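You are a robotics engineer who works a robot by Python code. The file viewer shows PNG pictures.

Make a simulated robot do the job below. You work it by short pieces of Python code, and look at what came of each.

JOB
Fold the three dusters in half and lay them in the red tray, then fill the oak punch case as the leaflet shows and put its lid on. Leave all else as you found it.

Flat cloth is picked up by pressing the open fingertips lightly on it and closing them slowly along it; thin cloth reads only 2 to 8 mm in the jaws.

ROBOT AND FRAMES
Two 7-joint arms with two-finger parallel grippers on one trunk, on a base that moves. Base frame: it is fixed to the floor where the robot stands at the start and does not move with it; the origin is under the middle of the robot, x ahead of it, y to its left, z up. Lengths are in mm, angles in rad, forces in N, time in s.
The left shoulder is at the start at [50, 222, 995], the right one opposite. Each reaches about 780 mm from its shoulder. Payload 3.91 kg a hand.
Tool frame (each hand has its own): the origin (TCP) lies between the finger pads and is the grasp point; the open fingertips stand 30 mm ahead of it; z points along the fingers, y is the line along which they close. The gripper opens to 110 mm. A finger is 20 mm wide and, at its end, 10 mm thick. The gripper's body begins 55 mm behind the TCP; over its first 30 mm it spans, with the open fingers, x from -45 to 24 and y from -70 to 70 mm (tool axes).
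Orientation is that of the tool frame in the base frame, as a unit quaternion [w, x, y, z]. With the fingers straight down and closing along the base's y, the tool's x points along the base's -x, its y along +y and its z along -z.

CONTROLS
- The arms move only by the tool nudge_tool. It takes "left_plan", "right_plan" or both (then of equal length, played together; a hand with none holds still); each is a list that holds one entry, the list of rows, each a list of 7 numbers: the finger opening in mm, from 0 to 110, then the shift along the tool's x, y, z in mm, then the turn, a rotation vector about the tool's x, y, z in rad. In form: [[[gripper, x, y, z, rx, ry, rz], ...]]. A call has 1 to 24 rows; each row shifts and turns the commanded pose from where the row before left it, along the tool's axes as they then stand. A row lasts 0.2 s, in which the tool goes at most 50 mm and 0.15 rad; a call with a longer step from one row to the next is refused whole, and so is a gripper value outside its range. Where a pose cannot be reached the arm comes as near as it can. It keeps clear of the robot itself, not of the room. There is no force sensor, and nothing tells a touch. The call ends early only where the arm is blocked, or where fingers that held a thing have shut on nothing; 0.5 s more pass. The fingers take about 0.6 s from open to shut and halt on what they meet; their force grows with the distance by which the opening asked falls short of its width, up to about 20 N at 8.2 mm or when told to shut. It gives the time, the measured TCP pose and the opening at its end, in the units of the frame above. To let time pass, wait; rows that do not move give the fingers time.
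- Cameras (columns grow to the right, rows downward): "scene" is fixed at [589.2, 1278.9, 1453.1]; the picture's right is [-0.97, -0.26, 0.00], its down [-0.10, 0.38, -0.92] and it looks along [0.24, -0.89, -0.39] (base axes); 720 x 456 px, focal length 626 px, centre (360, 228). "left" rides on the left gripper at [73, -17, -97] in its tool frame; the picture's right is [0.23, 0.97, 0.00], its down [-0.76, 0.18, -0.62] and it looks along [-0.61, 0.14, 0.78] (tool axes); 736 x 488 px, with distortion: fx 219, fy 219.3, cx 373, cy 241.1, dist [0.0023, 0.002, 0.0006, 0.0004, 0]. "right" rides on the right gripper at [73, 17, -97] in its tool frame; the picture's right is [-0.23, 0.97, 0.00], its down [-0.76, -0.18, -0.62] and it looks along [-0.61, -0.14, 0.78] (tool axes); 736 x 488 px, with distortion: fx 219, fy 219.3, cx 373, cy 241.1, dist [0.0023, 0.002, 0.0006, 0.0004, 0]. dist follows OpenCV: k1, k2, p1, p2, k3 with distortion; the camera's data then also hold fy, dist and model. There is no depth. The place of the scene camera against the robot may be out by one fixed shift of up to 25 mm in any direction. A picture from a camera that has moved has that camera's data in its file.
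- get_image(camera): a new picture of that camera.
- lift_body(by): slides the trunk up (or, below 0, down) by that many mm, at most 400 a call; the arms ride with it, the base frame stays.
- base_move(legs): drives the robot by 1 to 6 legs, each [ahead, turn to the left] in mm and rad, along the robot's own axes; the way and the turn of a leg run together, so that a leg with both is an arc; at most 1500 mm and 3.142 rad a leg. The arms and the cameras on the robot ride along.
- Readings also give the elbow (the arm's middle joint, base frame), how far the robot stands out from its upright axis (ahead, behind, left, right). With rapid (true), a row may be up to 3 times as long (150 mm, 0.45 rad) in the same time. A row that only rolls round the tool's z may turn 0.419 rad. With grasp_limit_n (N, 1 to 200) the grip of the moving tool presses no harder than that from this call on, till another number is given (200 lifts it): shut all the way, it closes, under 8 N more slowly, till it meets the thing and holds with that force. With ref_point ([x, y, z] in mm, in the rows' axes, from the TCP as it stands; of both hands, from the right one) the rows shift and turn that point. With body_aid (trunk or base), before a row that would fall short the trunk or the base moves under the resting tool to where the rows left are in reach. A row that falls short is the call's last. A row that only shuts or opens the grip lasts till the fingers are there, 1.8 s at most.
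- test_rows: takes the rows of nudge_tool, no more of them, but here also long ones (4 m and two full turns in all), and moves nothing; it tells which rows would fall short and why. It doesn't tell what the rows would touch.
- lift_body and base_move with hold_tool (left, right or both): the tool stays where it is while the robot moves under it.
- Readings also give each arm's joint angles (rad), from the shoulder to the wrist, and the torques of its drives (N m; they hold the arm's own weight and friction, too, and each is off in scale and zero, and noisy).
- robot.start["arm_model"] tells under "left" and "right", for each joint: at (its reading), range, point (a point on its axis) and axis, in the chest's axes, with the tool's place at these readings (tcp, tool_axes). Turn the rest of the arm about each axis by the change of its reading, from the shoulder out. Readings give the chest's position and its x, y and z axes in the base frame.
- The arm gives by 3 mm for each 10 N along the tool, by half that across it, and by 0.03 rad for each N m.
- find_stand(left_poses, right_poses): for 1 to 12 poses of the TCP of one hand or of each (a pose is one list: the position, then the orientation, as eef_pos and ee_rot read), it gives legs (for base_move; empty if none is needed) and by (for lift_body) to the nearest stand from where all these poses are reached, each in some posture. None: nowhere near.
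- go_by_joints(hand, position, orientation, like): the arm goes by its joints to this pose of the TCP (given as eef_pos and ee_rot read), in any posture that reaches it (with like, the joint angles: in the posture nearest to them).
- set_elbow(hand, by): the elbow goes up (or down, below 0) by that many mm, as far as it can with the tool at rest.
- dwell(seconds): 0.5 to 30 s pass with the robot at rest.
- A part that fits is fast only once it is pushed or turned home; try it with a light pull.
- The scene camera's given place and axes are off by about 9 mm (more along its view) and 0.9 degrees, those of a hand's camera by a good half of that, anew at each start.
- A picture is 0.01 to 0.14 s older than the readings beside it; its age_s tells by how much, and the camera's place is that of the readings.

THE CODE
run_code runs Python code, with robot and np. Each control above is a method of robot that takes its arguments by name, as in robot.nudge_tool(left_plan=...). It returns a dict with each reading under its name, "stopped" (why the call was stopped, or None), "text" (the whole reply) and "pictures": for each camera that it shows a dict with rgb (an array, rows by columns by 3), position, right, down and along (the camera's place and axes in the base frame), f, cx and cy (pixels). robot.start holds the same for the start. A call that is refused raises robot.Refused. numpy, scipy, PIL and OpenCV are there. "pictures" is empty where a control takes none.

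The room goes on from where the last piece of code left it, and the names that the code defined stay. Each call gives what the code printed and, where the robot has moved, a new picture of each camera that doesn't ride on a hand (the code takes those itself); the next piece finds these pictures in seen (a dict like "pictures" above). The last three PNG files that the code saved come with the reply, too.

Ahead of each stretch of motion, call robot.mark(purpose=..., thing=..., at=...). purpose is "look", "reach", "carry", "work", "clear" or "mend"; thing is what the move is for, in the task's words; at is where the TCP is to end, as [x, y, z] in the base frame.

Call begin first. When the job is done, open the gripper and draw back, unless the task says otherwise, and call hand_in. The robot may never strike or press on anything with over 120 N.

Request:
begin()

```text
The code runs in /workdir/runs/start0.
time_s: 0.0
left_eef_pos: [400.2, -51.6, 978.2]
left_ee_rot: [0.0, 0.0, 1.0, 0.0]
left_gripper_width: 109.9
left_joint angles: [2.032, 0.066, -1.573, 1.381, -1.122, 1.682, -1.803]
left_joint torques: [12.1, 3.03, 6.09, -3.44, 0.05, 0.17, -0.09]
left_elbow: [317.0, 222.0, 1128.0]
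right_eef_pos: [363.2, -435.3, 997.6]
right_ee_rot: [0.0, 0.0, 1.0, 0.0]
right_gripper_width: 109.9
right_joint angles: [-0.108, 2.042, 0.346, 1.66, 2.063, -1.728, 0.236]
right_joint torques: [4.54, 9.61, 3.75, -2.11, -0.02, -0.04, 0.02]
right_elbow: [84.0, -484.0, 1133.0]
trunk travel left (down, up): [-237.0, 246.0]
robot x, y, heading: [2.6, 1.3, 0.002]
stands out: [440.0, 290.0, 290.0, 550.0]
chest position: [0.0, -0.0, 994.9]
chest axes: [[1.0, 0.0, 0.0], [0.0, 1.0, 0.0], [0.0, 0.0, 1.0]]
at 0 s; pictures: scene
```

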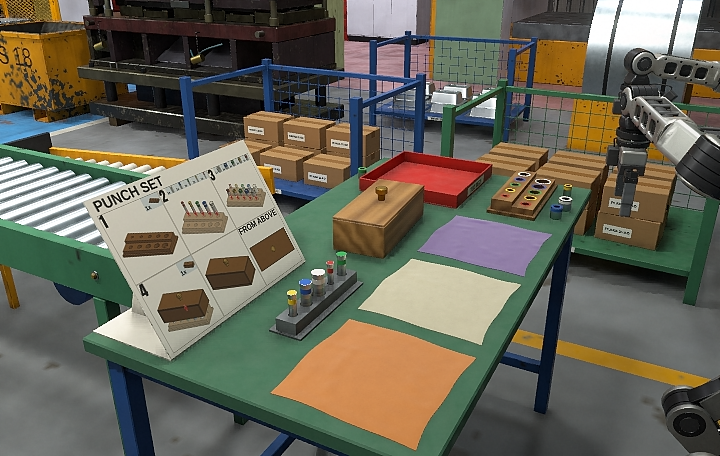

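```python
from PIL import Image
import json
print(robot.start.keys())
print(robot.start['text'])
print(robot.start['arm_model'])
P={}
for c in ['scene','left','right']:
    r=robot.get_image(camera=c)
    p=r['pictures'][c]; P[c]=p
    print(c,{k:v for k,v in p.items() if k!='rgb'})
    im=Image.fromarray(p['rgb'])
    im.resize((im.width*2,im.height*2),Image.LANCZOS).save(f'{c}0.png')
```

```text
dict_keys(['stopped', 'text', 'time_s', 'left_eef_pos', 'left_ee_rot', 'left_gripper_width', 'left_joint angles', 'left_joint torques', 'left_elbow', 'right_eef_pos', 'right_ee_rot', 'right_gripper_width', 'right_joint angles', 'right_joint torques', 'right_elbow', 'trunk travel left (down, up)', 'robot x, y, heading', 'stands out', 'chest position', 'chest axes', 'pictures', 'arm_model'])
time_s: 0.0
left_eef_pos: [400.2, -51.6, 978.2]
left_ee_rot: [0.0, 0.0, 1.0, 0.0]
left_gripper_width: 109.9
left_joint angles: [2.032, 0.066, -1.573, 1.381, -1.122, 1.682, -1.803]
left_joint torques: [12.1, 3.03, 6.09, -3.44, 0.05, 0.17, -0.09]
left_elbow: [317.0, 222.0, 1128.0]
right_eef_pos: [363.2, -435.3, 997.6]
right_ee_rot: [0.0, 0.0, 1.0, 0.0]
right_gripper_width: 109.9
right_joint angles: [-0.108, 2.042, 0.346, 1.66, 2.063, -1.728, 0.236]
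right_joint torques: [4.54, 9.61, 3.75, -2.11, -0.02, -0.04, 0.02]
right_elbow: [84.0, -484.0, 1133.0]
trunk travel left (down, up): [-237.0, 246.0]
robot x, y, heading: [2.6, 1.3, 0.002]
stands out: [440.0, 290.0, 290.0, 550.0]
chest position: [0.0, -0.0, 994.9]
chest axes: [[1.0, 0.0, 0.0], [0.0, 1.0, 0.0], [0.0, 0.0, 1.0]]
{'left': {'at': [2.03174, 0.06632, -1.57272, 1.38038, -1.1226, 1.6818, -1.80258], 'range': [[-1.15192, 2.96706], [-0.40143, 2.56563], [-2.56563, 2.56563], [0.03491, 2.51327], [-2.86234, 2.86234], [-2.00713, 2.00713], [-3.00197, 3.00197]], 'point': [[50.0, 157.8, 0.0], [50.0, 222.2, 0.0], [129.8, 228.2, 39.6], [317.2, 222.0, 132.6], [355.5, 138.0, 151.5], [400.2, -51.5, 173.3], [400.2, -51.5, 118.3]], 'axis': [[0.0, -1.0, 0.0], [-0.4448, 0.0, 0.8956], [-0.8937, -0.0663, -0.4438], [0.4447, 0.0019, -0.8957], [-0.2283, 0.9672, -0.1113], [0.9733, 0.2297, -0.0002], [0.0, 0.0006, 1.0]], 'slides': [False, False, False, False, False, False, False], 'tcp': [400.2, -51.6, -16.7], 'tool_axes': [[-1.0, 0.0001, 0.0], [0.0001, 1.0, -0.0006], [0.0, -0.0006, -1.0]]}, 'right': {'at': [-0.10821, 2.04134, 0.34488, 1.65928, 2.06263, -1.72857, 0.23614], 'range': [[-1.15192, 2.96706], [-0.40143, 2.56563], [-2.56563, 2.56563], [0.03491, 2.51327], [-2.86234, 2.86234], [-2.00713, 2.00713], [-3.00197, 3.00197]], 'point': [[50.0, -157.8, 0.0], [50.0, -222.2, 0.0], [54.4, -301.8, 40.2], [83.9, -484.4, 138.1], [175.1, -480.6, 161.9], [363.1, -435.2, 192.8], [363.1, -435.2, 137.8]], 'axis': [[0.0, -1.0, 0.0], [-0.9942, 0.0, 0.108], [0.049, -0.8913, 0.4508], [-0.2456, 0.4267, 0.8704], [0.96, 0.2316, 0.1573], [0.2344, -0.9721, 0.0002], [0.0002, -0.0002, -1.0]], 'slides': [False, False, False, False, False, False, False], 'tcp': [363.1, -435.3, 2.8], 'tool_axes': [[-1.0, -0.0005, -0.0002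], [-0.0005, 1.0, -0.0002], [0.0002, -0.0002, -1.0]]}}
scene {'position': array([ 589.2, 1278.9, 1453.1]), 'right': array([-0.9665, -0.2568,  0.    ]), 'down': array([-0.1013,  0.3812, -0.9189]), 'along': array([ 0.236 , -0.8881, -0.3945]), 'f': 626.4, 'cx': 360.0, 'cy': 228.0, 'age_s': 0.039}
left {'position': array([ 326.9,  -68.1, 1075.4]), 'right': array([-0.2283,  0.9736, -0.0016]), 'down': array([0.7608, 0.1794, 0.6236]), 'along': array([ 0.6074,  0.1411, -0.7818]), 'f': 219.0, 'cx': 373.0, 'cy': 241.1, 'fy': 219.3, 'dist': array([0.0023, 0.002 , 0.0006, 0.0004, 0.    ]), 'model': 'radial', 'age_s': 0.041}
right {'position': array([ 290.8, -417.8, 1094.9]), 'right': array([ 2.253e-01,  9.744e-01, -6.000e-04]), 'down': array([ 0.7614, -0.1756,  0.624 ]), 'along': array([ 0.6078, -0.1411, -0.7814]), 'f': 219.0, 'cx': 373.0, 'cy': 241.1, 'fy': 219.3, 'dist': array([0.0023, 0.002 , 0.0006, 0.0004, 0.    ]), 'model': 'radial', 'age_s': 0.022}
at 0 s; pictures: scene0.png, left0.png, right0.png
```

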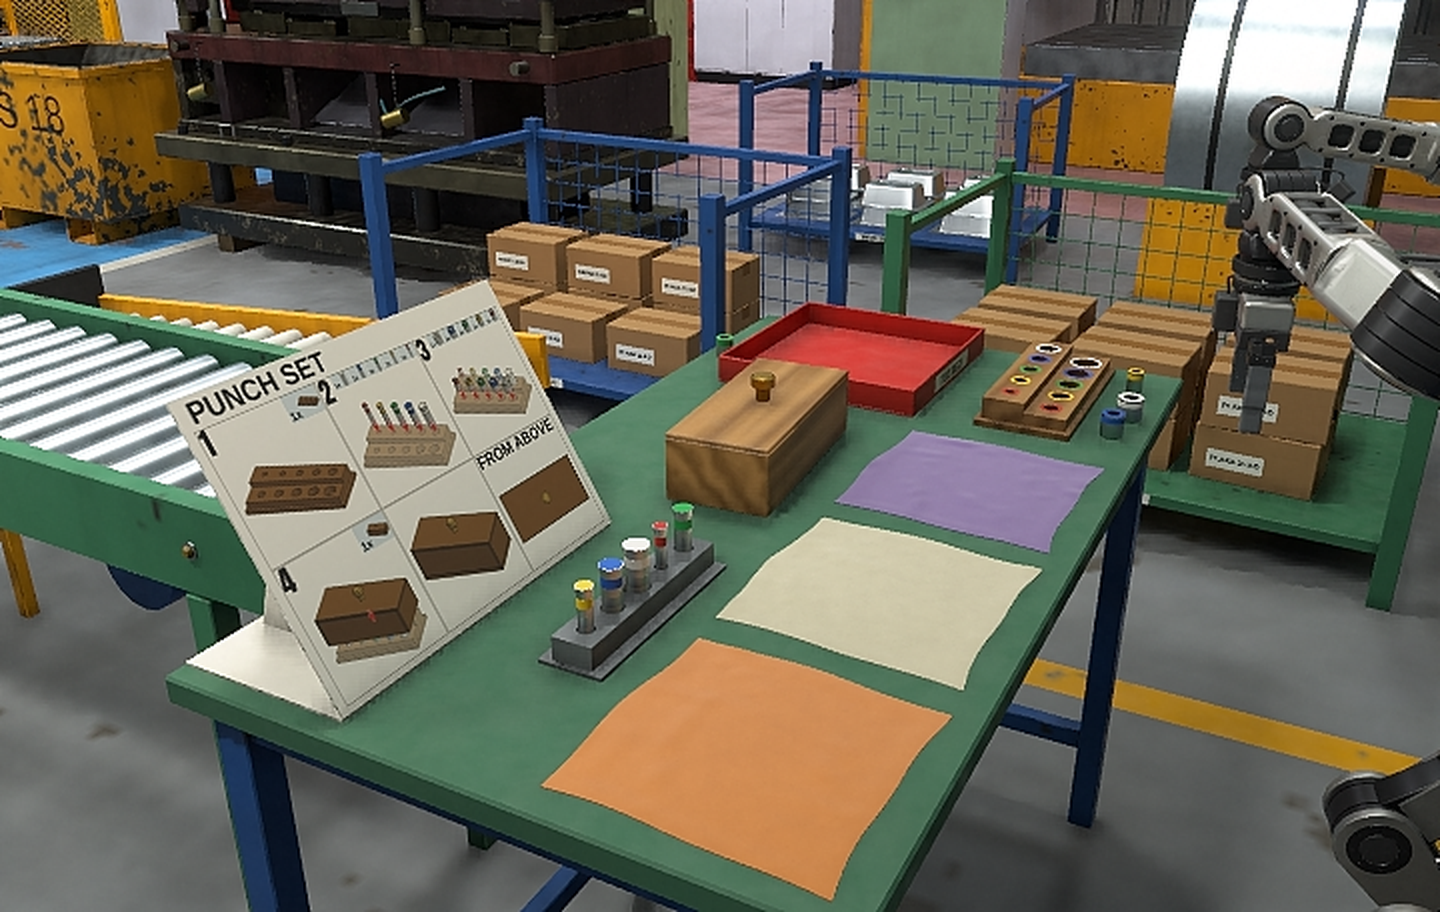

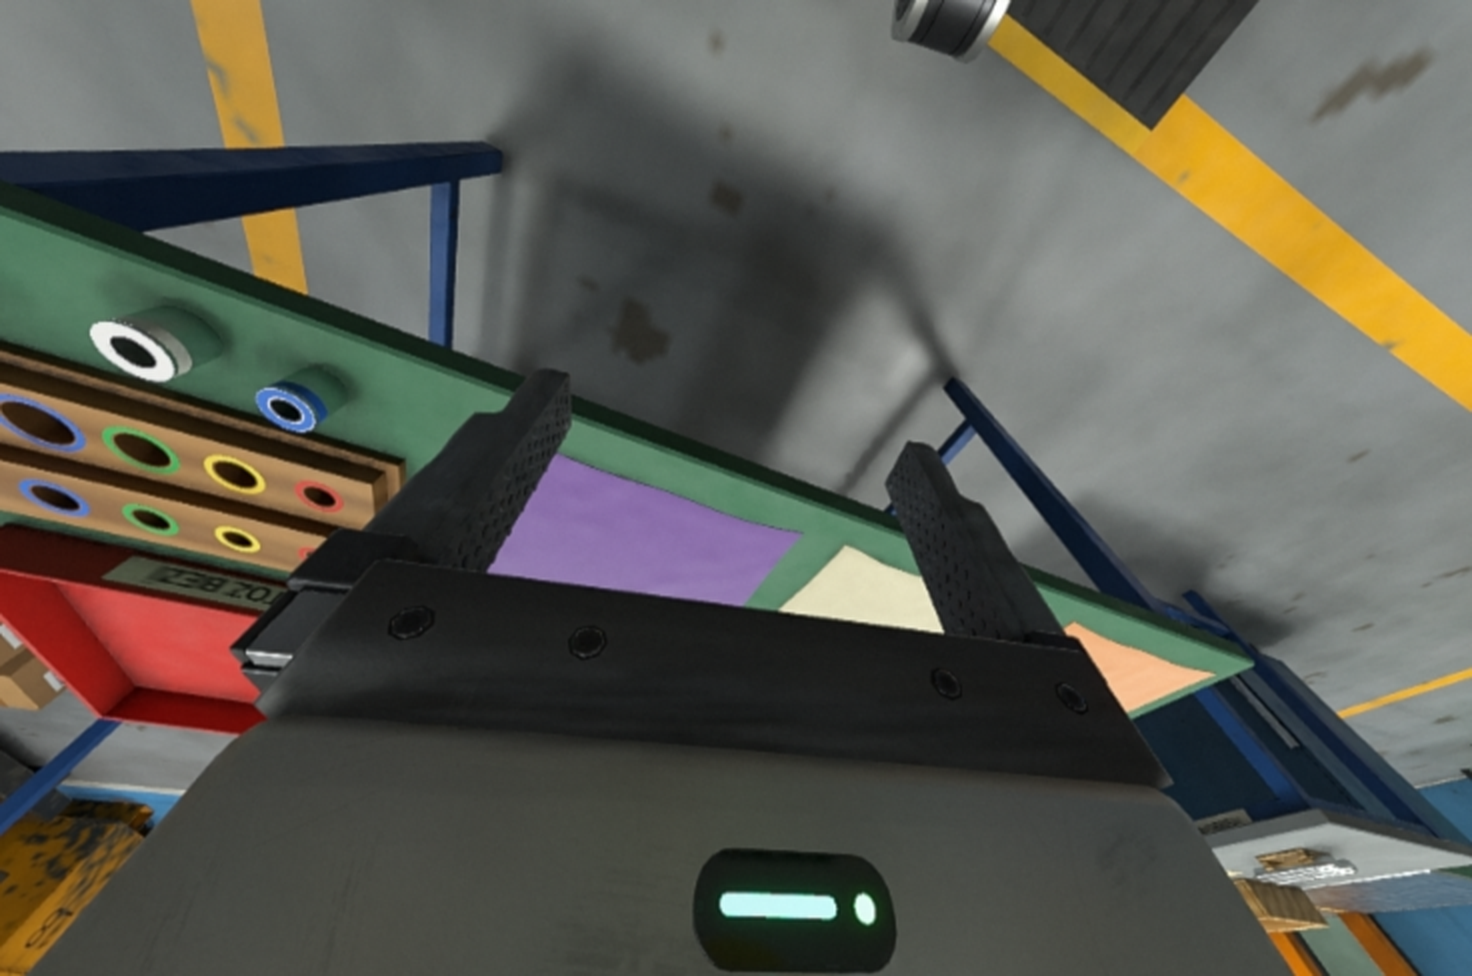

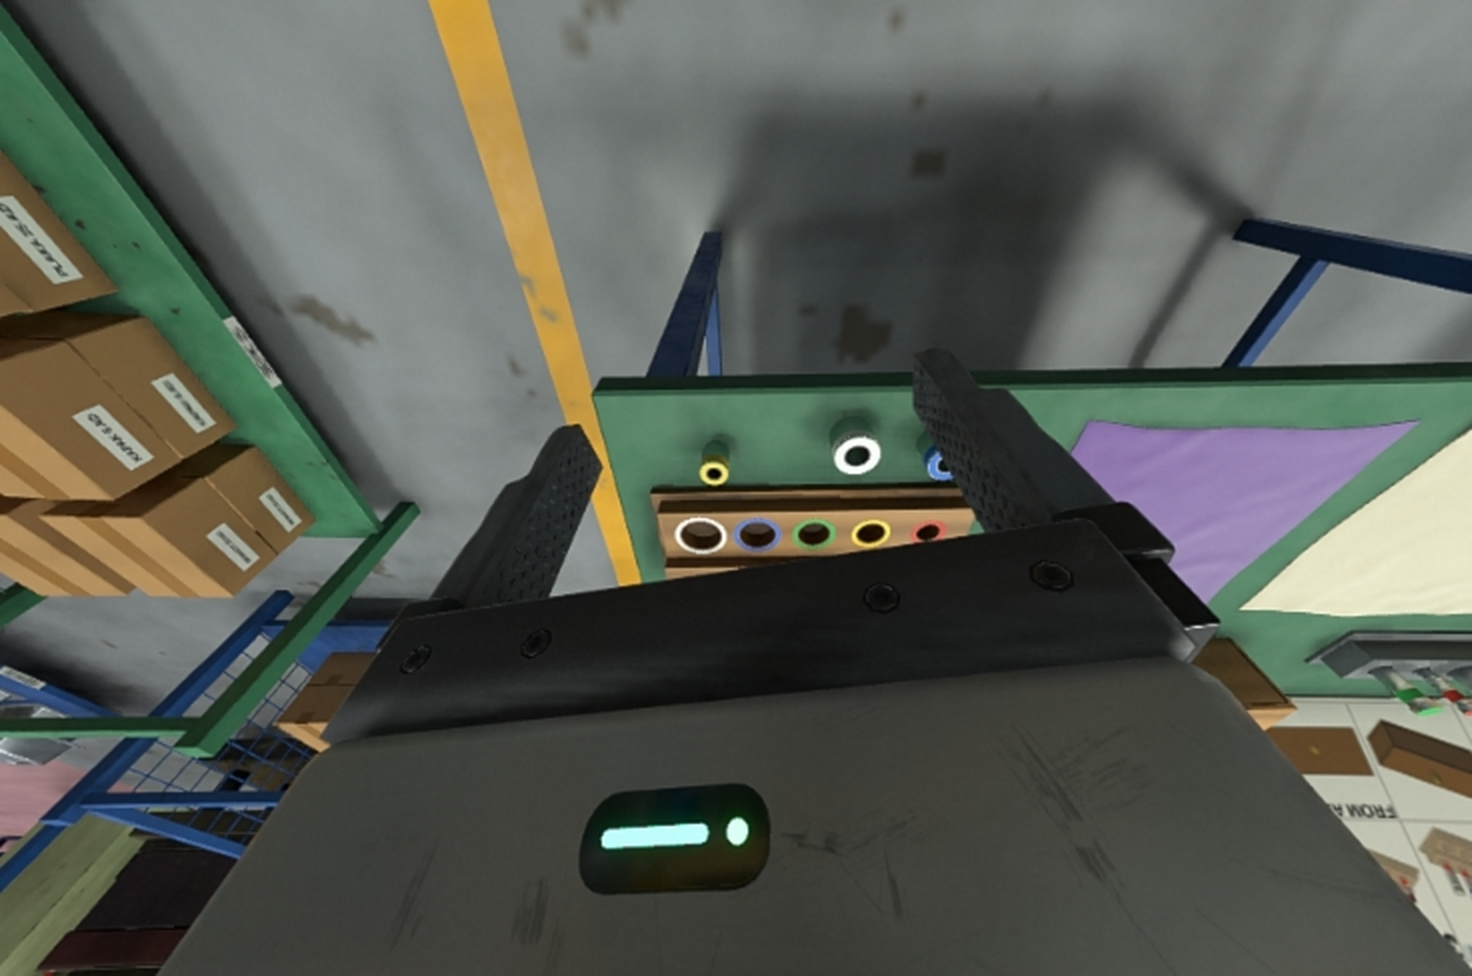

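```python
def crop(p,box,s,name):
    im=Image.fromarray(p['rgb'] if isinstance(p,dict) else p).crop(box)
    im=im.resize((int(im.width*s),int(im.height*s)),Image.LANCZOS); im.save(name); return im
# average several scene pics to reduce grain
A=np.mean([robot.get_image(camera='scene')['pictures']['scene']['rgb'].astype(float) for i in range(6)],axis=0).astype(np.uint8)
crop(A,(75,130,315,370),5,'a.png')
crop(A,(340,135,600,285),5.5,'b.png')
crop(A,(255,235,385,350),8,'c.png')
```

```text
at 0 s; pictures: a.png, b.png, c.png
```

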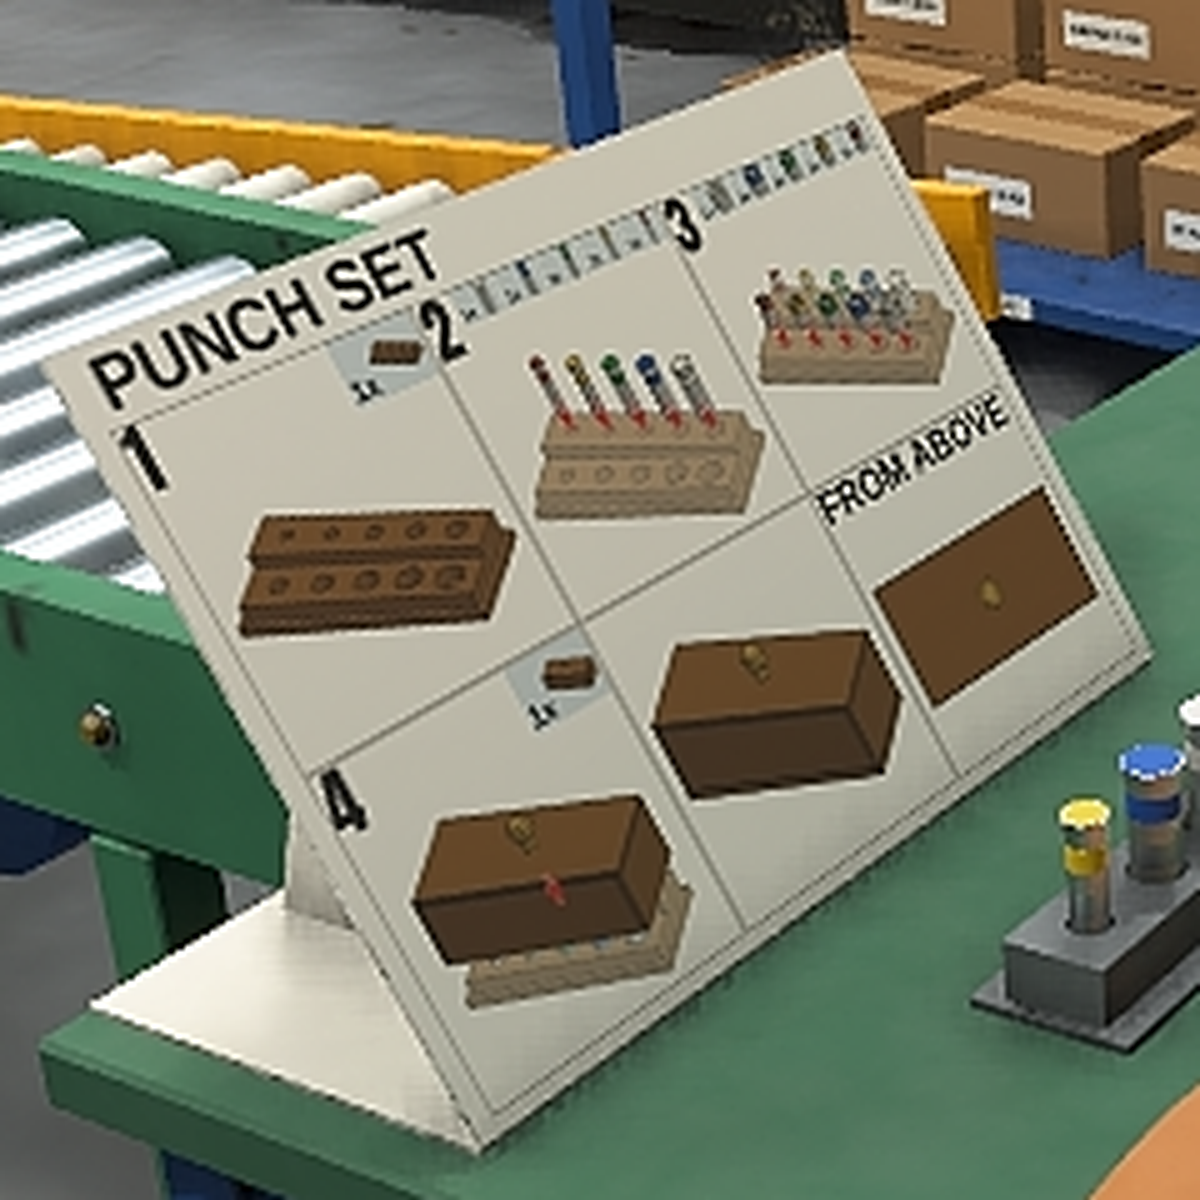

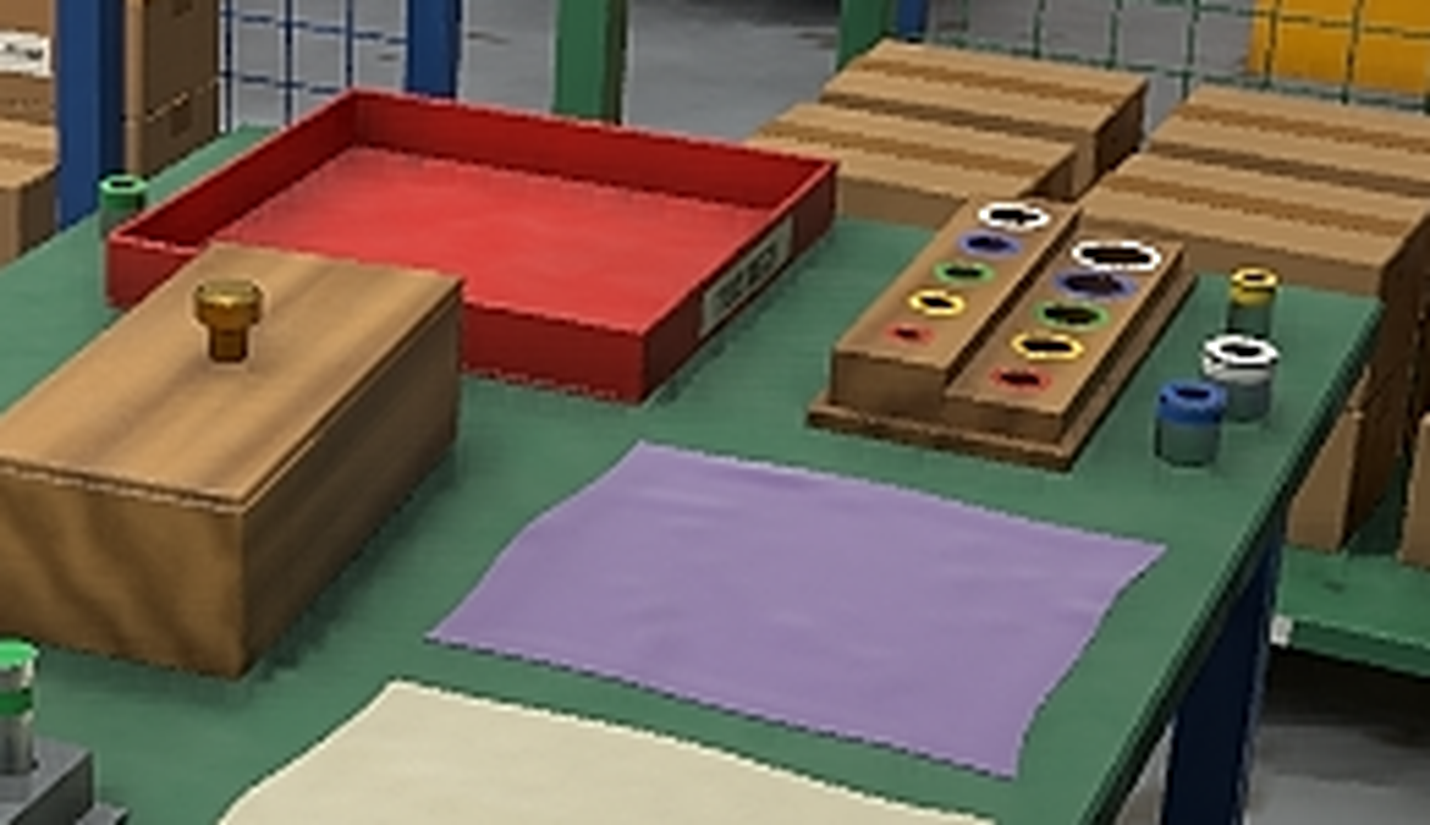

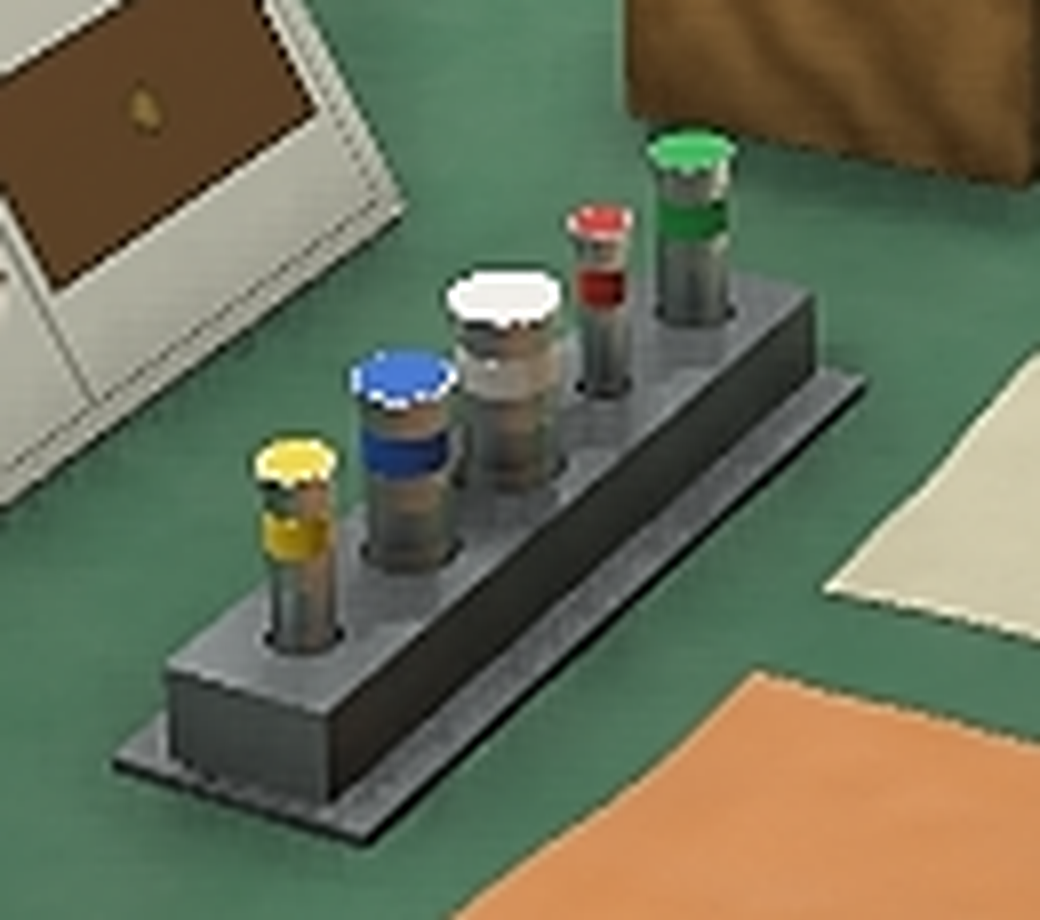

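```python
import cv2
from scipy.spatial.transform import Rotation as Rot
def ray(p,u,v):
    if 'dist' in p:
        K=np.array([[p['f'],0,p['cx']],[0,p['fy'],p['cy']],[0,0,1.]])
        x,y=cv2.undistortPoints(np.array([[[u,v]]],float),K,np.array(p['dist'],float))[0,0]
    else:
        x=(u-p['cx'])/p['f']; y=(v-p['cy'])/p['f']
    d=x*np.array(p['right'])+y*np.array(p['down'])+np.array(p['along'])
    return np.array(p['position'],float), d/np.linalg.norm(d)
def onz(p,u,v,z):
    o,d=ray(p,u,v); return o+d*(z-o[2])/d[2]
def proj(p,X):
    X=np.atleast_2d(np.array(X,float))-np.array(p['position'])
    c=np.stack([X@p['right'],X@p['down'],X@p['along']],1)
    x=c[:,0]/c[:,2]; y=c[:,1]/c[:,2]
    if 'dist' in p:
        k1,k2,p1,p2,k3=p['dist']; r2=x*x+y*y
        g=1+k1*r2+k2*r2**2+k3*r2**3
        x,y=x*g+2*p1*x*y+p2*(r2+2*x*x), y*g+p1*(r2+2*y*y)+2*p2*x*y
        return np.stack([p['cx']+p['f']*x,p['cy']+p['fy']*y],1)
    return np.stack([p['cx']+p['f']*x,p['cy']+p['f']*y],1)
def tri(obs):
    M=np.zeros((3,3)); b=np.zeros(3); R=[]
    for p,u,v in obs:
        o,d=ray(p,u,v); Q=np.eye(3)-np.outer(d,d); M+=Q; b+=Q@o; R.append((o,Q))
    X=np.linalg.solve(M,b)
    return X,[round(float(np.linalg.norm(Q@(X-o))),1) for o,Q in R]
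np.set_printoptions(precision=1,suppress=True)
S,L0,R0=P['scene'],P['left'],P['right']
# purple near corners
print(tri([(L0,803/2,534/2),(R0,1420/2,421/2)]), tri([(L0,803/2,534/2),(R0,1420/2,421/2),(S,1050/2,552/2)]))
print(tri([(L0,556/2,455/2),(R0,1089/2,421/2)]))
print('white die',tri([(L0,133/2,351/2),(R0,857/2,455/2)]),tri([(L0,133/2,351/2),(R0,857/2,455/2),(S,1131/2,398/2)]))
print('yellow hole',tri([(L0,234/2,474/2),(R0,870/2,532/2)]),tri([(L0,234/2,474/2),(R0,870/2,532/2),(S,1061/2,396/2)]))
print('green hole',tri([(L0,141/2,449/2),(R0,814/2,534/2)]))
```

```text
(array([579.2,  42.3, 802.6]), [3.4, 3.4]) (array([559. ,  25.9, 821.9]), [9.1, 10.1, 5.9])
(array([ 555.9, -173.7,  772.8]), [11.1, 11.1])
white die (array([ 495.1, -380.2,  833. ]), [5.7, 5.7]) (array([ 474.3, -373.2,  856.7]), [19.9, 10.9, 15.4])
yellow hole (array([ 586.1, -373.8,  827.1]), [6.7, 6.7]) (array([ 560.4, -367.1,  851.7]), [19.0, 12.7, 13.2])
green hole (array([ 575.7, -421.8,  828.1]), [6.1, 6.1])
at 0 s; pictures: none, as the robot has not moved
```

```python
pts={'orange':[(543,786),(702,639),(951,716),(833,899)],'cream':[(717,617),(823,517),(1041,570),(963,689)],'purple':[(835,501),(912,431),(1104,469),(1050,552)],
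'table':[(167,680),(1183,379),(769,318),(905,890)],'tray_bottom':[(913,417),(720,381),(984,351)],'lid_bottom':[(667,494),(768,516),(847,430)],'case_bottom':[(974,424),(1068,441),(1116,372)],
'rack':[(538,660),(600,681),(726,566)],'leaflet':[(341,720),(611,523)],'dies_bottom':[(1111,435),(1130,419),(1134,389)]}
for z in (790,810,830):
  print('z',z)
  for k,v in pts.items():
    print(k,[onz(S,a/2,b/2,z)[:2].round().tolist() for a,b in v])
print('R purple',[onz(R0,u/2,v/2,810) for u,v in [(1420,421),(1089,421),(1240,609),(594,392),(1472,381)]])
print('L',[onz(L0,u/2,v/2,810) for u,v in [(803,534),(845,545),(1075,622),(1215,675),(1254,664),(0,207)]])
```

```text
z 790
orange [[949.0, 496.0], [884.0, 240.0], [631.0, 309.0], [693.0, 563.0]]
cream [[881.0, 194.0], [818.0, -66.0], [560.0, 4.0], [624.0, 262.0]]
purple [[812.0, -114.0], [748.0, -369.0], [489.0, -301.0], [552.0, -43.0]]
table [[1354.0, 440.0], [364.0, -695.0], [1063.0, -847.0], [643.0, 540.0]]
tray_bottom [[753.0, -424.0], [1062.0, -500.0], [674.0, -756.0]]
lid_bottom [[1019.0, -80.0], [883.0, -51.0], [837.0, -350.0]]
case_bottom [[665.0, -419.0], [535.0, -388.0], [464.0, -703.0]]
rack [[1028.0, 318.0], [957.0, 337.0], [900.0, 85.0]]
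leaflet [[1161.0, 456.0], [1060.0, 15.0]]
dies_bottom [[477.0, -426.0], [450.0, -496.0], [439.0, -628.0]]
z 810
orange [[939.0, 520.0], [875.0, 271.0], [630.0, 338.0], [690.0, 585.0]]
cream [[872.0, 227.0], [811.0, -25.0], [561.0, 42.0], [623.0, 293.0]]
purple [[805.0, -72.0], [743.0, -320.0], [492.0, -254.0], [553.0, -3.0]]
table [[1331.0, 466.0], [370.0, -636.0], [1048.0, -783.0], [642.0, 563.0]]
tray_bottom [[748.0, -372.0], [1048.0, -447.0], [672.0, -694.0]]
lid_bottom [[1006.0, -39.0], [874.0, -11.0], [829.0, -301.0]]
case_bottom [[663.0, -368.0], [537.0, -338.0], [468.0, -643.0]]
rack [[1015.0, 347.0], [946.0, 365.0], [890.0, 121.0]]
leaflet [[1144.0, 481.0], [1045.0, 53.0]]
dies_bottom [[481.0, -374.0], [454.0, -443.0], [444.0, -571.0]]
z 830
orange [[928.0, 543.0], [866.0, 302.0], [628.0, 367.0], [687.0, 606.0]]
cream [[863.0, 260.0], [804.0, 15.0], [562.0, 81.0], [622.0, 323.0]]
purple [[799.0, -30.0], [738.0, -270.0], [495.0, -206.0], [554.0, 37.0]]
table [[1308.0, 491.0], [377.0, -576.0], [1034.0, -718.0], [640.0, 585.0]]
tray_bottom [[743.0, -321.0], [1033.0, -393.0], [669.0, -633.0]]
lid_bottom [[993.0, 2.0], [865.0, 29.0], [822.0, -251.0]]
case_bottom [[661.0, -316.0], [538.0, -287.0], [472.0, -583.0]]
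rack [[1001.0, 376.0], [935.0, 394.0], [881.0, 157.0]]
leaflet [[1126.0, 505.0], [1031.0, 92.0]]
dies_bottom [[484.0, -323.0], [458.0, -389.0], [449.0, -513.0]]
R purple [array([567.2,  27.1, 810. ]), array([ 512.9, -206.6,  810. ]), array([799.5,   6.3, 810. ]), array([ 407.6, -556.6,  810. ]), array([537.4,  38. , 810. ])]
L [array([577. ,  40.1, 810. ]), array([581.5,  80. , 810. ]), array([634.4, 352.2, 810. ]), array([687.8, 581.4, 810. ]), array([657.1, 601.8, 810. ]), array([ 445.6, -430.8,  810. ])]
at 0 s; pictures: none, as the robot has not moved
```

```python
print('knee',tri([(S,686,421),(L0,497,4)]))
print('mat',[onz(L0,u/2,v/2,0) for u,v in [(1152,130),(1005,15),(1260,0)]])
print('legs L',[onz(L0,u/2,v/2,0) for u,v in [(502,155),(952,378),(1190,592)]])
print('legs R',[onz(R0,u/2,v/2,0) for u,v in [(712,232),(1238,228),(410,503)]])
print('legs S',[onz(S,u/2,v/2,0) for u,v in [(1082,826),(1380,608)]])
for y in (0,100,150): 
    o,d=ray(S,661,405); print(o+d*(y-o[1])/d[1])
crop(A,(600,20,720,456),3,'a.png')
crop(L0,(400,0,736,120),4,'b.png')
crop(A,(330,130,420,200),12,'c.png')
```

```text
knee (array([205.7, 104.2, 572.2]), [3.9, 3.9])
mat [array([151. , 681.7,   0. ]), array([ 79.4, 321.2,   0. ]), array([-26., 720.,   0.])]
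legs L [array([ 471.7, -529.3,    0. ]), array([696. , 574.2,   0. ]), array([1295.7, 1927.3,    0. ])]
legs R [array([ 440.9, -530.1,    0. ]), array([694.1, 584.3,   0. ]), array([  976.9, -1723. ,     0. ])]
legs S [array([ 429.5, -575.4,    0. ]), array([ -230.6, -1527.2,     0. ])]
[225.5   0.  527.4]
[253.9 100.  599.8]
[268.1 150.  636. ]
at 0 s; pictures: a.png, b.png, c.png
```

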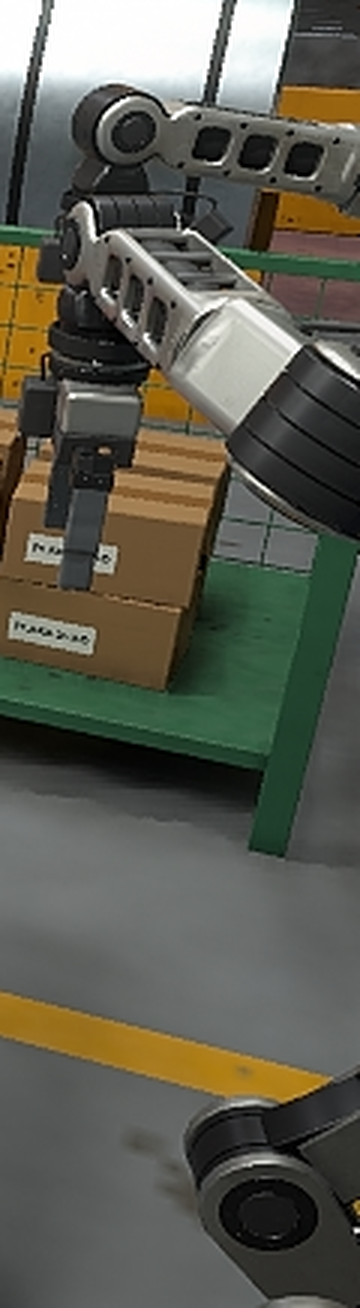

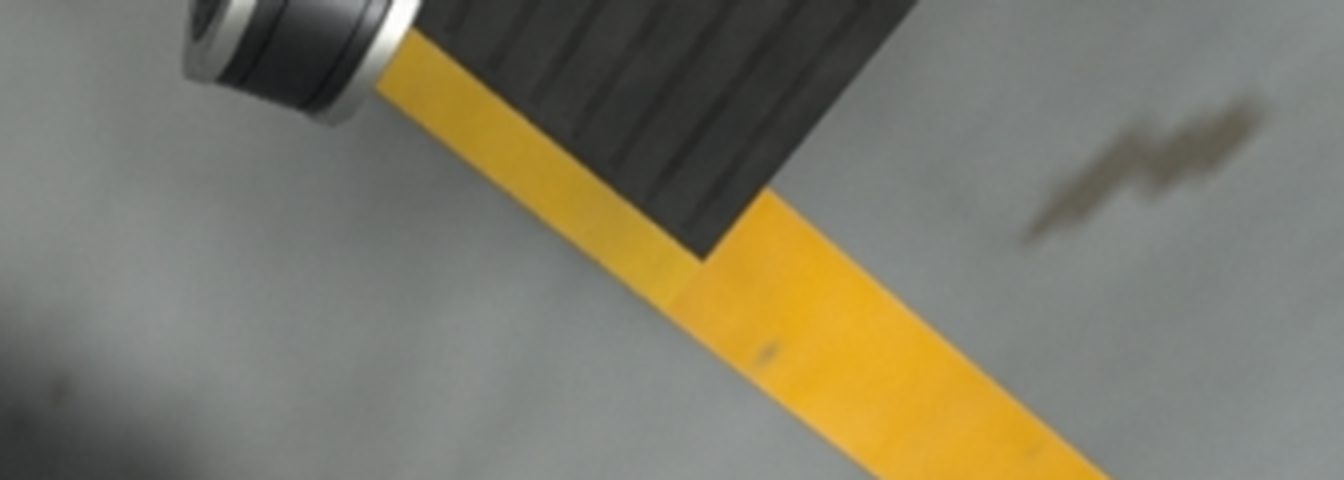

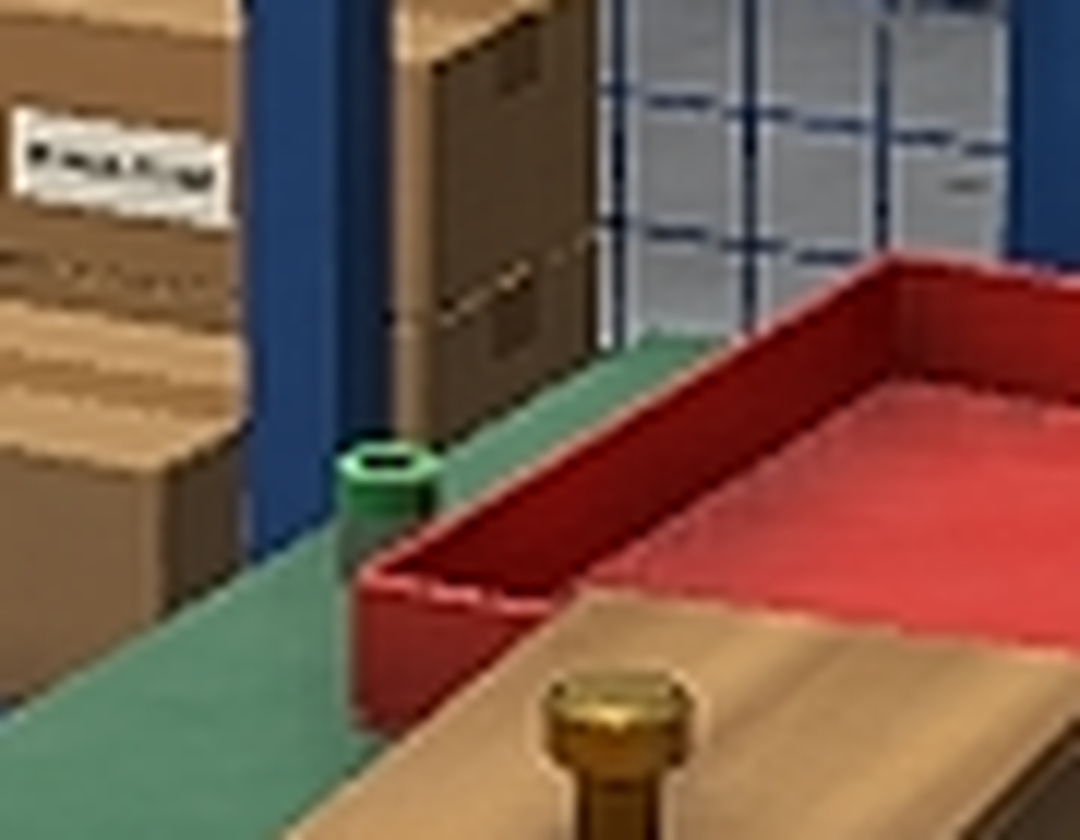

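```python
for z in (0,150,300):
    print(z,[onz(L0,u,0,z)[:2].round().tolist() for u in (200,300,400,450,520)],[onz(R0,u,0,z)[:2].round().tolist() for u in (300,400,500,600,700)])
r=robot.find_stand(left_poses=[[660,50,840,0,0,1,0]],right_poses=[[620,-260,840,0,0,1,0]]); print(r['text'])
r=robot.find_stand(right_poses=[[1050,-520,850,0,0,1,0]]); print(r['text'])
r=robot.find_stand(left_poses=[[950,235,880,0,0,1,0],[565,-450,880,0,0,1,0]]); print(r['text'])
```

```text
0 [[295.0, -670.0], [217.0, -346.0], [141.0, -21.0], [103.0, 141.0], [52.0, 368.0]] [[66.0, -622.0], [142.0, -290.0], [220.0, 39.0], [300.0, 366.0], [381.0, 685.0]]
150 [[299.0, -586.0], [232.0, -308.0], [167.0, -28.0], [134.0, 112.0], [90.0, 307.0]] [[97.0, -594.0], [163.0, -308.0], [230.0, -23.0], [298.0, 258.0], [368.0, 534.0]]
300 [[304.0, -502.0], [248.0, -269.0], [193.0, -34.0], [166.0, 83.0], [128.0, 246.0]] [[128.0, -566.0], [183.0, -325.0], [240.0, -86.0], [297.0, 151.0], [356.0, 383.0]]
legs: [[0.0, -0.464], [167.7, 0.0], [0.0, 0.464]]
by: 0.0
legs: [[0.0, -1.042], [1041.9, 0.0], [0.0, 2.613]]
by: 0.0
legs: [[0.0, -0.244], [309.2, 0.0], [0.0, -0.803]]
by: 0.0
at 0 s; pictures: scene
```

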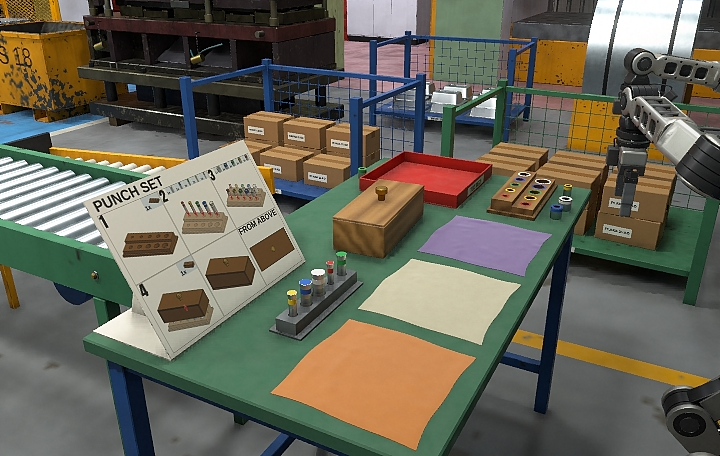

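```python
from scipy.optimize import least_squares
from scipy.spatial.transform import Slerp
from scipy.interpolate import CubicSpline
import pickle
def q2R(q): return Rot.from_quat([q[1],q[2],q[3],q[0]]).as_matrix()
def R2q(R):
    x,y,z,w=Rot.from_matrix(R).as_quat(); return [float(w),float(x),float(y),float(z)]
def Rz(a): return Rot.from_rotvec([0,0,a]).as_matrix()
def Rv(v): return Rot.from_rotvec(v).as_matrix()
ST=dict(robot.start)
def upd(r):
    for k,v in r.items():
        if k not in('pictures',): ST[k]=v
    return r
def pose(h): return np.array(ST[h+'_eef_pos'],float), q2R(ST[h+'_ee_rot'])
PICS=[]
def snap(*cams,tag=''):
    out=[]
    for c in cams:
        r=upd(robot.get_image(camera=c)); p=dict(r['pictures'][c]); p['cam']=c; p['tag']=tag
        if c!='scene':
            p['tp'],p['tR']=pose(c); p['w']=ST[c+'_gripper_width']
        p['id']=len(PICS); PICS.append(p); out.append(p)
    return out if len(out)>1 else out[0]
def show(p,name,s=2):
    im=Image.fromarray(p['rgb']); im.resize((int(im.width*s),int(im.height*s)),Image.LANCZOS).save(name)
S,L0,R0=snap('scene','left','right',tag='start')
print(robot.get_image(camera='left').keys())
# table frame
TH=-0.233; TO=np.array([525*np.cos(TH),525*np.sin(TH),0]); ZT=810.
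def W(u,s,z): return TO+Rz(TH)@np.array([u,s,0])+np.array([0,0,z])
def T(X): return Rz(TH).T@(np.array(X,float)-TO)
def down(a,tilt=0,tdir=0):
    "fingers down, tool x at angle a (table frame); fingers then leaned by tilt towards direction tdir"
    R=Rz(TH+a)@np.diag([1,-1,-1.])
    ax=Rz(TH+tdir)@np.array([0,-1.,0])
    return Rv(ax*tilt)@R
AM=robot.start['arm_model']
def fk(h,q,full=False):
    m=AM[h]; R=np.eye(3); t=np.zeros(3); pts=[]
    for i in range(7):
        a=np.array(m['axis'][i]); a=a/np.linalg.norm(a); c=np.array(m['point'][i])
        pts.append(R@c+t)
        Ri=Rv(a*(q[i]-m['at'][i])); t=t+R@(c-Ri@c); R=R@Ri
    p=R@np.array(m['tcp'])+t; Rt=R@np.array(m['tool_axes']).T
    return (p,Rt,pts) if full else (p,Rt)
def ik(h,p,R,base,q0=None):
    "base=(x,y,heading,chest z) in base frame"
    Rb=Rz(base[2]); pc=Rb.T@(p-np.array([base[0],base[1],base[3]])); Rc=Rb.T@R
    rg=np.array(AM[h]['range']); q0=np.clip(np.array(ST[h+'_joint angles'] if q0 is None else q0,float),rg[:,0]+.04,rg[:,1]-.04)
    def f(q):
        a,b=fk(h,q); return np.r_[a-pc,200*Rot.from_matrix(Rc.T@b).as_rotvec(),0.3*(q-q0)]
    s=least_squares(f,q0,bounds=(rg[:,0]+.03,rg[:,1]-.03))
    el=Rb@fk(h,s.x,True)[2][3]+np.array([base[0],base[1],base[3]])
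    return s.x,float(np.linalg.norm(s.fun[:6])),el
def stand(u,s,hd,z=1065): 
    p=W(u,s,0); return (p[0],p[1],TH+hd,z)
def cur_base():
    c=ST['chest position']; ax=ST['chest axes'][0]; return (c[0],c[1],np.arctan2(ax[1],ax[0]),c[2])
def rows_from(start,poses,grips):
    p,R=start; rows=[]
    for (p2,R2),g in zip(poses,grips):
        rows.append([float(g)]+[float(x) for x in R.T@(p2-p)]+[float(x) for x in Rot.from_matrix(R.T@R2).as_rotvec()]); p,R=p2,R2
    return rows
def dense(way,blend):
    "way: list of (p,R); dense path with rounded corners; parameter = waypoint index"
    n=len(way)-1; m=100; ts=np.linspace(0,n,n*m+1)
    Pw=np.array([w[0] for w in way]); Ps=np.stack([np.interp(ts,np.arange(n+1),Pw[:,i]) for i in range(3)],1)
    for k in range(1,n):
        l0=np.linalg.norm(Pw[k]-Pw[k-1]); l1=np.linalg.norm(Pw[k+1]-Pw[k])
        if min(l0,l1)<1e-3 or blend<=0: continue
        a=int(m*min(.5,blend/l0)); b=int(m*min(.5,blend/l1))
        if a<1 or b<1: continue
        A0,B0=Ps[k*m-a].copy(),Ps[k*m+b].copy()
        t=np.r_[np.linspace(0,.5,a+1)[:-1],np.linspace(.5,1,b+1)][:,None]
        Ps[k*m-a:k*m+b+1]=(1-t)**2*A0+2*t*(1-t)*Pw[k]+t*t*B0
    Rs=Slerp(np.arange(n+1),Rot.from_matrix([w[1] for w in way]))(ts)
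    return ts,Ps,Rs
def plan(ways,grips=None,v=40,w=0.13,blend=40,n=None,ease=True):
    "ways: {hand:[(p,R),..]} all of the same length; grips {hand: value or list per waypoint}"
    D={h:dense([CMD[h]]+list(wy),blend) for h,wy in ways.items()}
    cost=0
    for h,(ts,Ps,Rs) in D.items():
        c=np.maximum(np.linalg.norm(np.diff(Ps,axis=0),axis=1)/v,(Rs[:-1].inv()*Rs[1:]).magnitude()/w); cost=np.maximum(cost,c)
    cum=np.r_[0,np.cumsum(cost+1e-9)]; tot=cum[-1]
    if n is None: n=max(1,int(np.ceil(tot+(1.3 if ease and tot>0.6 else 0))))
    wt=np.ones(n)
    if ease and n>=3: wt[0]=.5; wt[-1]=.35
    if ease and n>=6: wt[-2]=.8
    sp=np.cumsum(wt)/wt.sum()*tot; tq=np.interp(sp,cum,ts); tq[-1]=ts[-1]
    out={}
    for h,(ts,Ps,Rs) in D.items():
        pp=np.stack([np.interp(tq,ts,Ps[:,i]) for i in range(3)],1); rr=Slerp(ts,Rs)(tq).as_matrix()
        g=(grips or {}).get(h,GR[h])
        if np.isscalar(g): gg=[g]*n
        else: gg=[g[min(len(g)-1,int(np.ceil(t-1e-6))-1)] for t in tq]
        out[h]=(list(zip(pp,rr)),gg)
    return out
CMD={h:pose(h) for h in('left','right')}; GR={'left':110,'right':110}
def sync(*hs):
    for h in hs or('left','right'): CMD[h]=pose(h)
def test(pl):
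    kw={h+'_plan':[rows_from(CMD[h],*pl[h])[:24]] for h in pl}
    print(robot.test_rows(**kw)['text'])
def rep(hs):
    for h in hs:
        p,R=pose(h); print(h,'T',T(p),'err',Rz(TH).T@(p-CMD[h][0]),'rot err mrad',1000*Rot.from_matrix(R@CMD[h][1].T).as_rotvec(),'w',ST[h+'_gripper_width'],'elbow',T(ST[h+'_elbow']),'q',[round(x,2) for x in ST[h+'_joint angles']],'tq',ST[h+'_joint torques'])
def run(pl,quiet=False,**kw0):
    n=len(next(iter(pl.values()))[0]); k=int(np.ceil(n/24)); per=int(np.ceil(n/k))
    for i in range(0,n,per):
        kw={h+'_plan':[rows_from(CMD[h],pl[h][0][i:i+per],pl[h][1][i:i+per])] for h in pl}
        r=upd(robot.nudge_tool(**kw,**kw0))
        for h in pl: CMD[h]=pl[h][0][min(n,i+per)-1]; GR[h]=pl[h][1][min(n,i+per)-1]
        if r['stopped']:
            print('STOPPED',r['stopped']); print(r['text']); rep(pl); sync(*pl); raise RuntimeError('stopped')
    if not quiet: print('t',ST['time_s'],'rows',n); rep(pl)
    return r
def move(ways,grips=None,quiet=False,kw={},**k): return run(plan(ways,grips,**k),quiet,**kw)
def mark(purpose,thing,at): robot.mark(purpose=purpose,thing=thing,at=[round(float(x),1) for x in at])
# reach study
np.set_printoptions(precision=2,suppress=True)
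def study(b,ps):
    for h,p,R in ps:
        q,e,el=ik(h,p,R,b,Q0[h]); print('  ',h,T(p).round(),'err %.1f'%e,q,T(el).round())
Q0={'left':[1.0,1.0,-1.0,1.2,-1.1,1.5,-1.0],'right':[1.0,1.0,1.0,1.2,2.0,-1.5,-1.]}
a=-np.pi/2
for b,sc in [(stand(-230,-130,-.2),-6),(stand(-230,-130,.62),297)]:
    print('pick',sc); study(b,[('left',W(143,sc+88,z),down(a)) for z in(840,1010)]+[('right',W(143,sc-88,z),down(a)) for z in(840,1010)])
b=stand(-230,-130,-.2)
for u,z,t in [(500,990,.9),(470,960,.8),(330,850,.3)]:
    print('lay'); study(b,[('left',W(u,-340+88,z),down(a,t)),('right',W(u,-340-88,z),down(a,t))])
```

```text
dict_keys(['stopped', 'text', 'taken', 'pictures'])
pick -6
   left [143.  82. 840.] err 0.0 [ 0.98  1.29 -1.06  2.28 -1.73  1.62 -0.43] [   6.  336. 1018.]
   left [ 143.   82. 1010.] err 0.0 [ 1.63  1.22 -1.11  2.16 -1.25  1.98 -0.35] [  35.  321. 1080.]
   right [143. -94. 840.] err 0.0 [ 1.05 -0.17 -1.15  1.51  0.97 -1.98 -0.34] [  39. -343.  927.]
   right [ 143.  -94. 1010.] err 0.0 [ 1.62 -0.16 -1.16  1.41  1.55 -1.98 -0.19] [  72. -350. 1086.]
pick 297
   left [143. 385. 840.] err 0.0 [ 1.46  0.36 -1.44  0.81 -1.71  1.56 -1.75] [-137.  315. 1035.]
   left [ 143.  385. 1010.] err 0.0 [ 1.76  0.27 -1.41  0.63 -1.63  1.84 -1.83] [-121.  295. 1124.]
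   right [143. 209. 840.] err 0.0 [ 1.1  -0.22 -0.82  1.01  0.67 -1.92 -0.08] [108. -65. 947.]
   right [ 143.  209. 1010.] err 0.0 [ 1.63 -0.17 -1.07  0.87  1.28 -1.98  0.04] [ 136.  -58. 1091.]
lay
   left [ 500. -252.  990.] err 2.9 [ 1.66 -0.33 -1.78  0.14 -1.96  0.94 -0.72] [ 110.  -88. 1086.]
   right [ 500. -428.  990.] err 0.0 [ 1.47  0.01 -0.48  0.39  0.52 -0.92 -1.6 ] [  68. -411. 1054.]
lay
   left [ 470. -252.  960.] err 0.0 [ 1.64 -0.15 -1.63  0.54 -2.14  1.12 -0.54] [ 136.  -42. 1084.]
   right [ 470. -428.  960.] err 0.0 [ 1.32  0.1  -0.54  0.7   0.53 -1.12 -1.5 ] [  57. -436. 1009.]
lay
   left [ 330. -252.  850.] err 0.0 [ 1.45  0.03 -1.48  1.04 -2.    1.47 -0.36] [ 152.    9. 1031.]
   right [ 330. -428.  850.] err 0.0 [ 1.05  0.33 -0.67  1.21  0.71 -1.67 -1.31] [   9. -491.  936.]
at 0 s; pictures: none, as the robot has not moved
```

```python
def rebase(p,R,b_from,b_to):
    Ra,Rb=Rz(b_from[2]),Rz(b_to[2]); M=Rb@Ra.T
    return M@(p-np.array([b_from[0],b_from[1],b_from[3]]))+np.array([b_to[0],b_to[1],b_to[3]]), M@R
bA=stand(-235,-125,-.2,1065)
a=-np.pi/2
mark('reach','purple duster',W(143,-6,980))
r=upd(robot.lift_body(by=70)); print(r['text']); sync()
tg={'left':[rebase(W(143,82,975),down(a),bA,cur_base())],'right':[rebase(W(143,-94,975),down(a),bA,cur_base())]}
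print(tg)
pl=plan(tg,{'left':56,'right':56}); test(pl)
snap('left','right',tag='lifted');
```

```text
time_s: 1.4
left_eef_pos: [400.6, -51.4, 1047.2]
left_ee_rot: [0.0, 0.0, 1.0, 0.0]
left_gripper_width: 109.9
left_joint angles: [2.032, 0.066, -1.576, 1.382, -1.122, 1.679, -1.803]
left_joint torques: [12.07, 3.24, 6.66, -3.65, 0.07, 0.24, -0.2]
left_elbow: [317.0, 222.0, 1197.0]
right_eef_pos: [363.4, -435.5, 1067.0]
right_ee_rot: [0.0, 0.0, 1.0, 0.0]
right_gripper_width: 109.9
right_joint angles: [-0.106, 2.042, 0.342, 1.66, 2.063, -1.726, 0.236]
right_joint torques: [4.41, 10.23, 3.84, -2.27, 0.09, -0.19, 0.06]
right_elbow: [84.0, -484.0, 1203.0]
trunk travel left (down, up): [-307.0, 176.0]
robot x, y, heading: [2.6, 1.3, 0.002]
stands out: [450.0, 290.0, 290.0, 550.0]
chest position: [0.1, -0.1, 1064.8]
chest axes: [[1.0, 0.0, -0.0002], [0.0, 1.0, 0.0001], [0.0002, -0.0001, 1.0]]
{'left': [(array([329.44, 277.87, 974.8 ]), array([[ 0.2 , -0.98,  0.  ],
       [-0.98, -0.2 ,  0.  ],
       [ 0.  ,  0.  , -1.  ]]))], 'right': [(array([364.41, 105.38, 974.8 ]), array([[ 0.2 , -0.98,  0.  ],
       [-0.98, -0.2 ,  0.  ],
       [ 0.  ,  0.  , -1.  ]]))]}
right hand would fall short: row 10, 11, 12, 13, 14, 15, 16 (row 10: joint 1, 2 at its end (1 is at the shoulder); short by 7.0 mm and 0.017 rad; the last pose is in reach with the trunk moved by 150.0 mm; with body_aid the robot looks for a place from which the rows are in reach)
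at 1 s; pictures: scene
```

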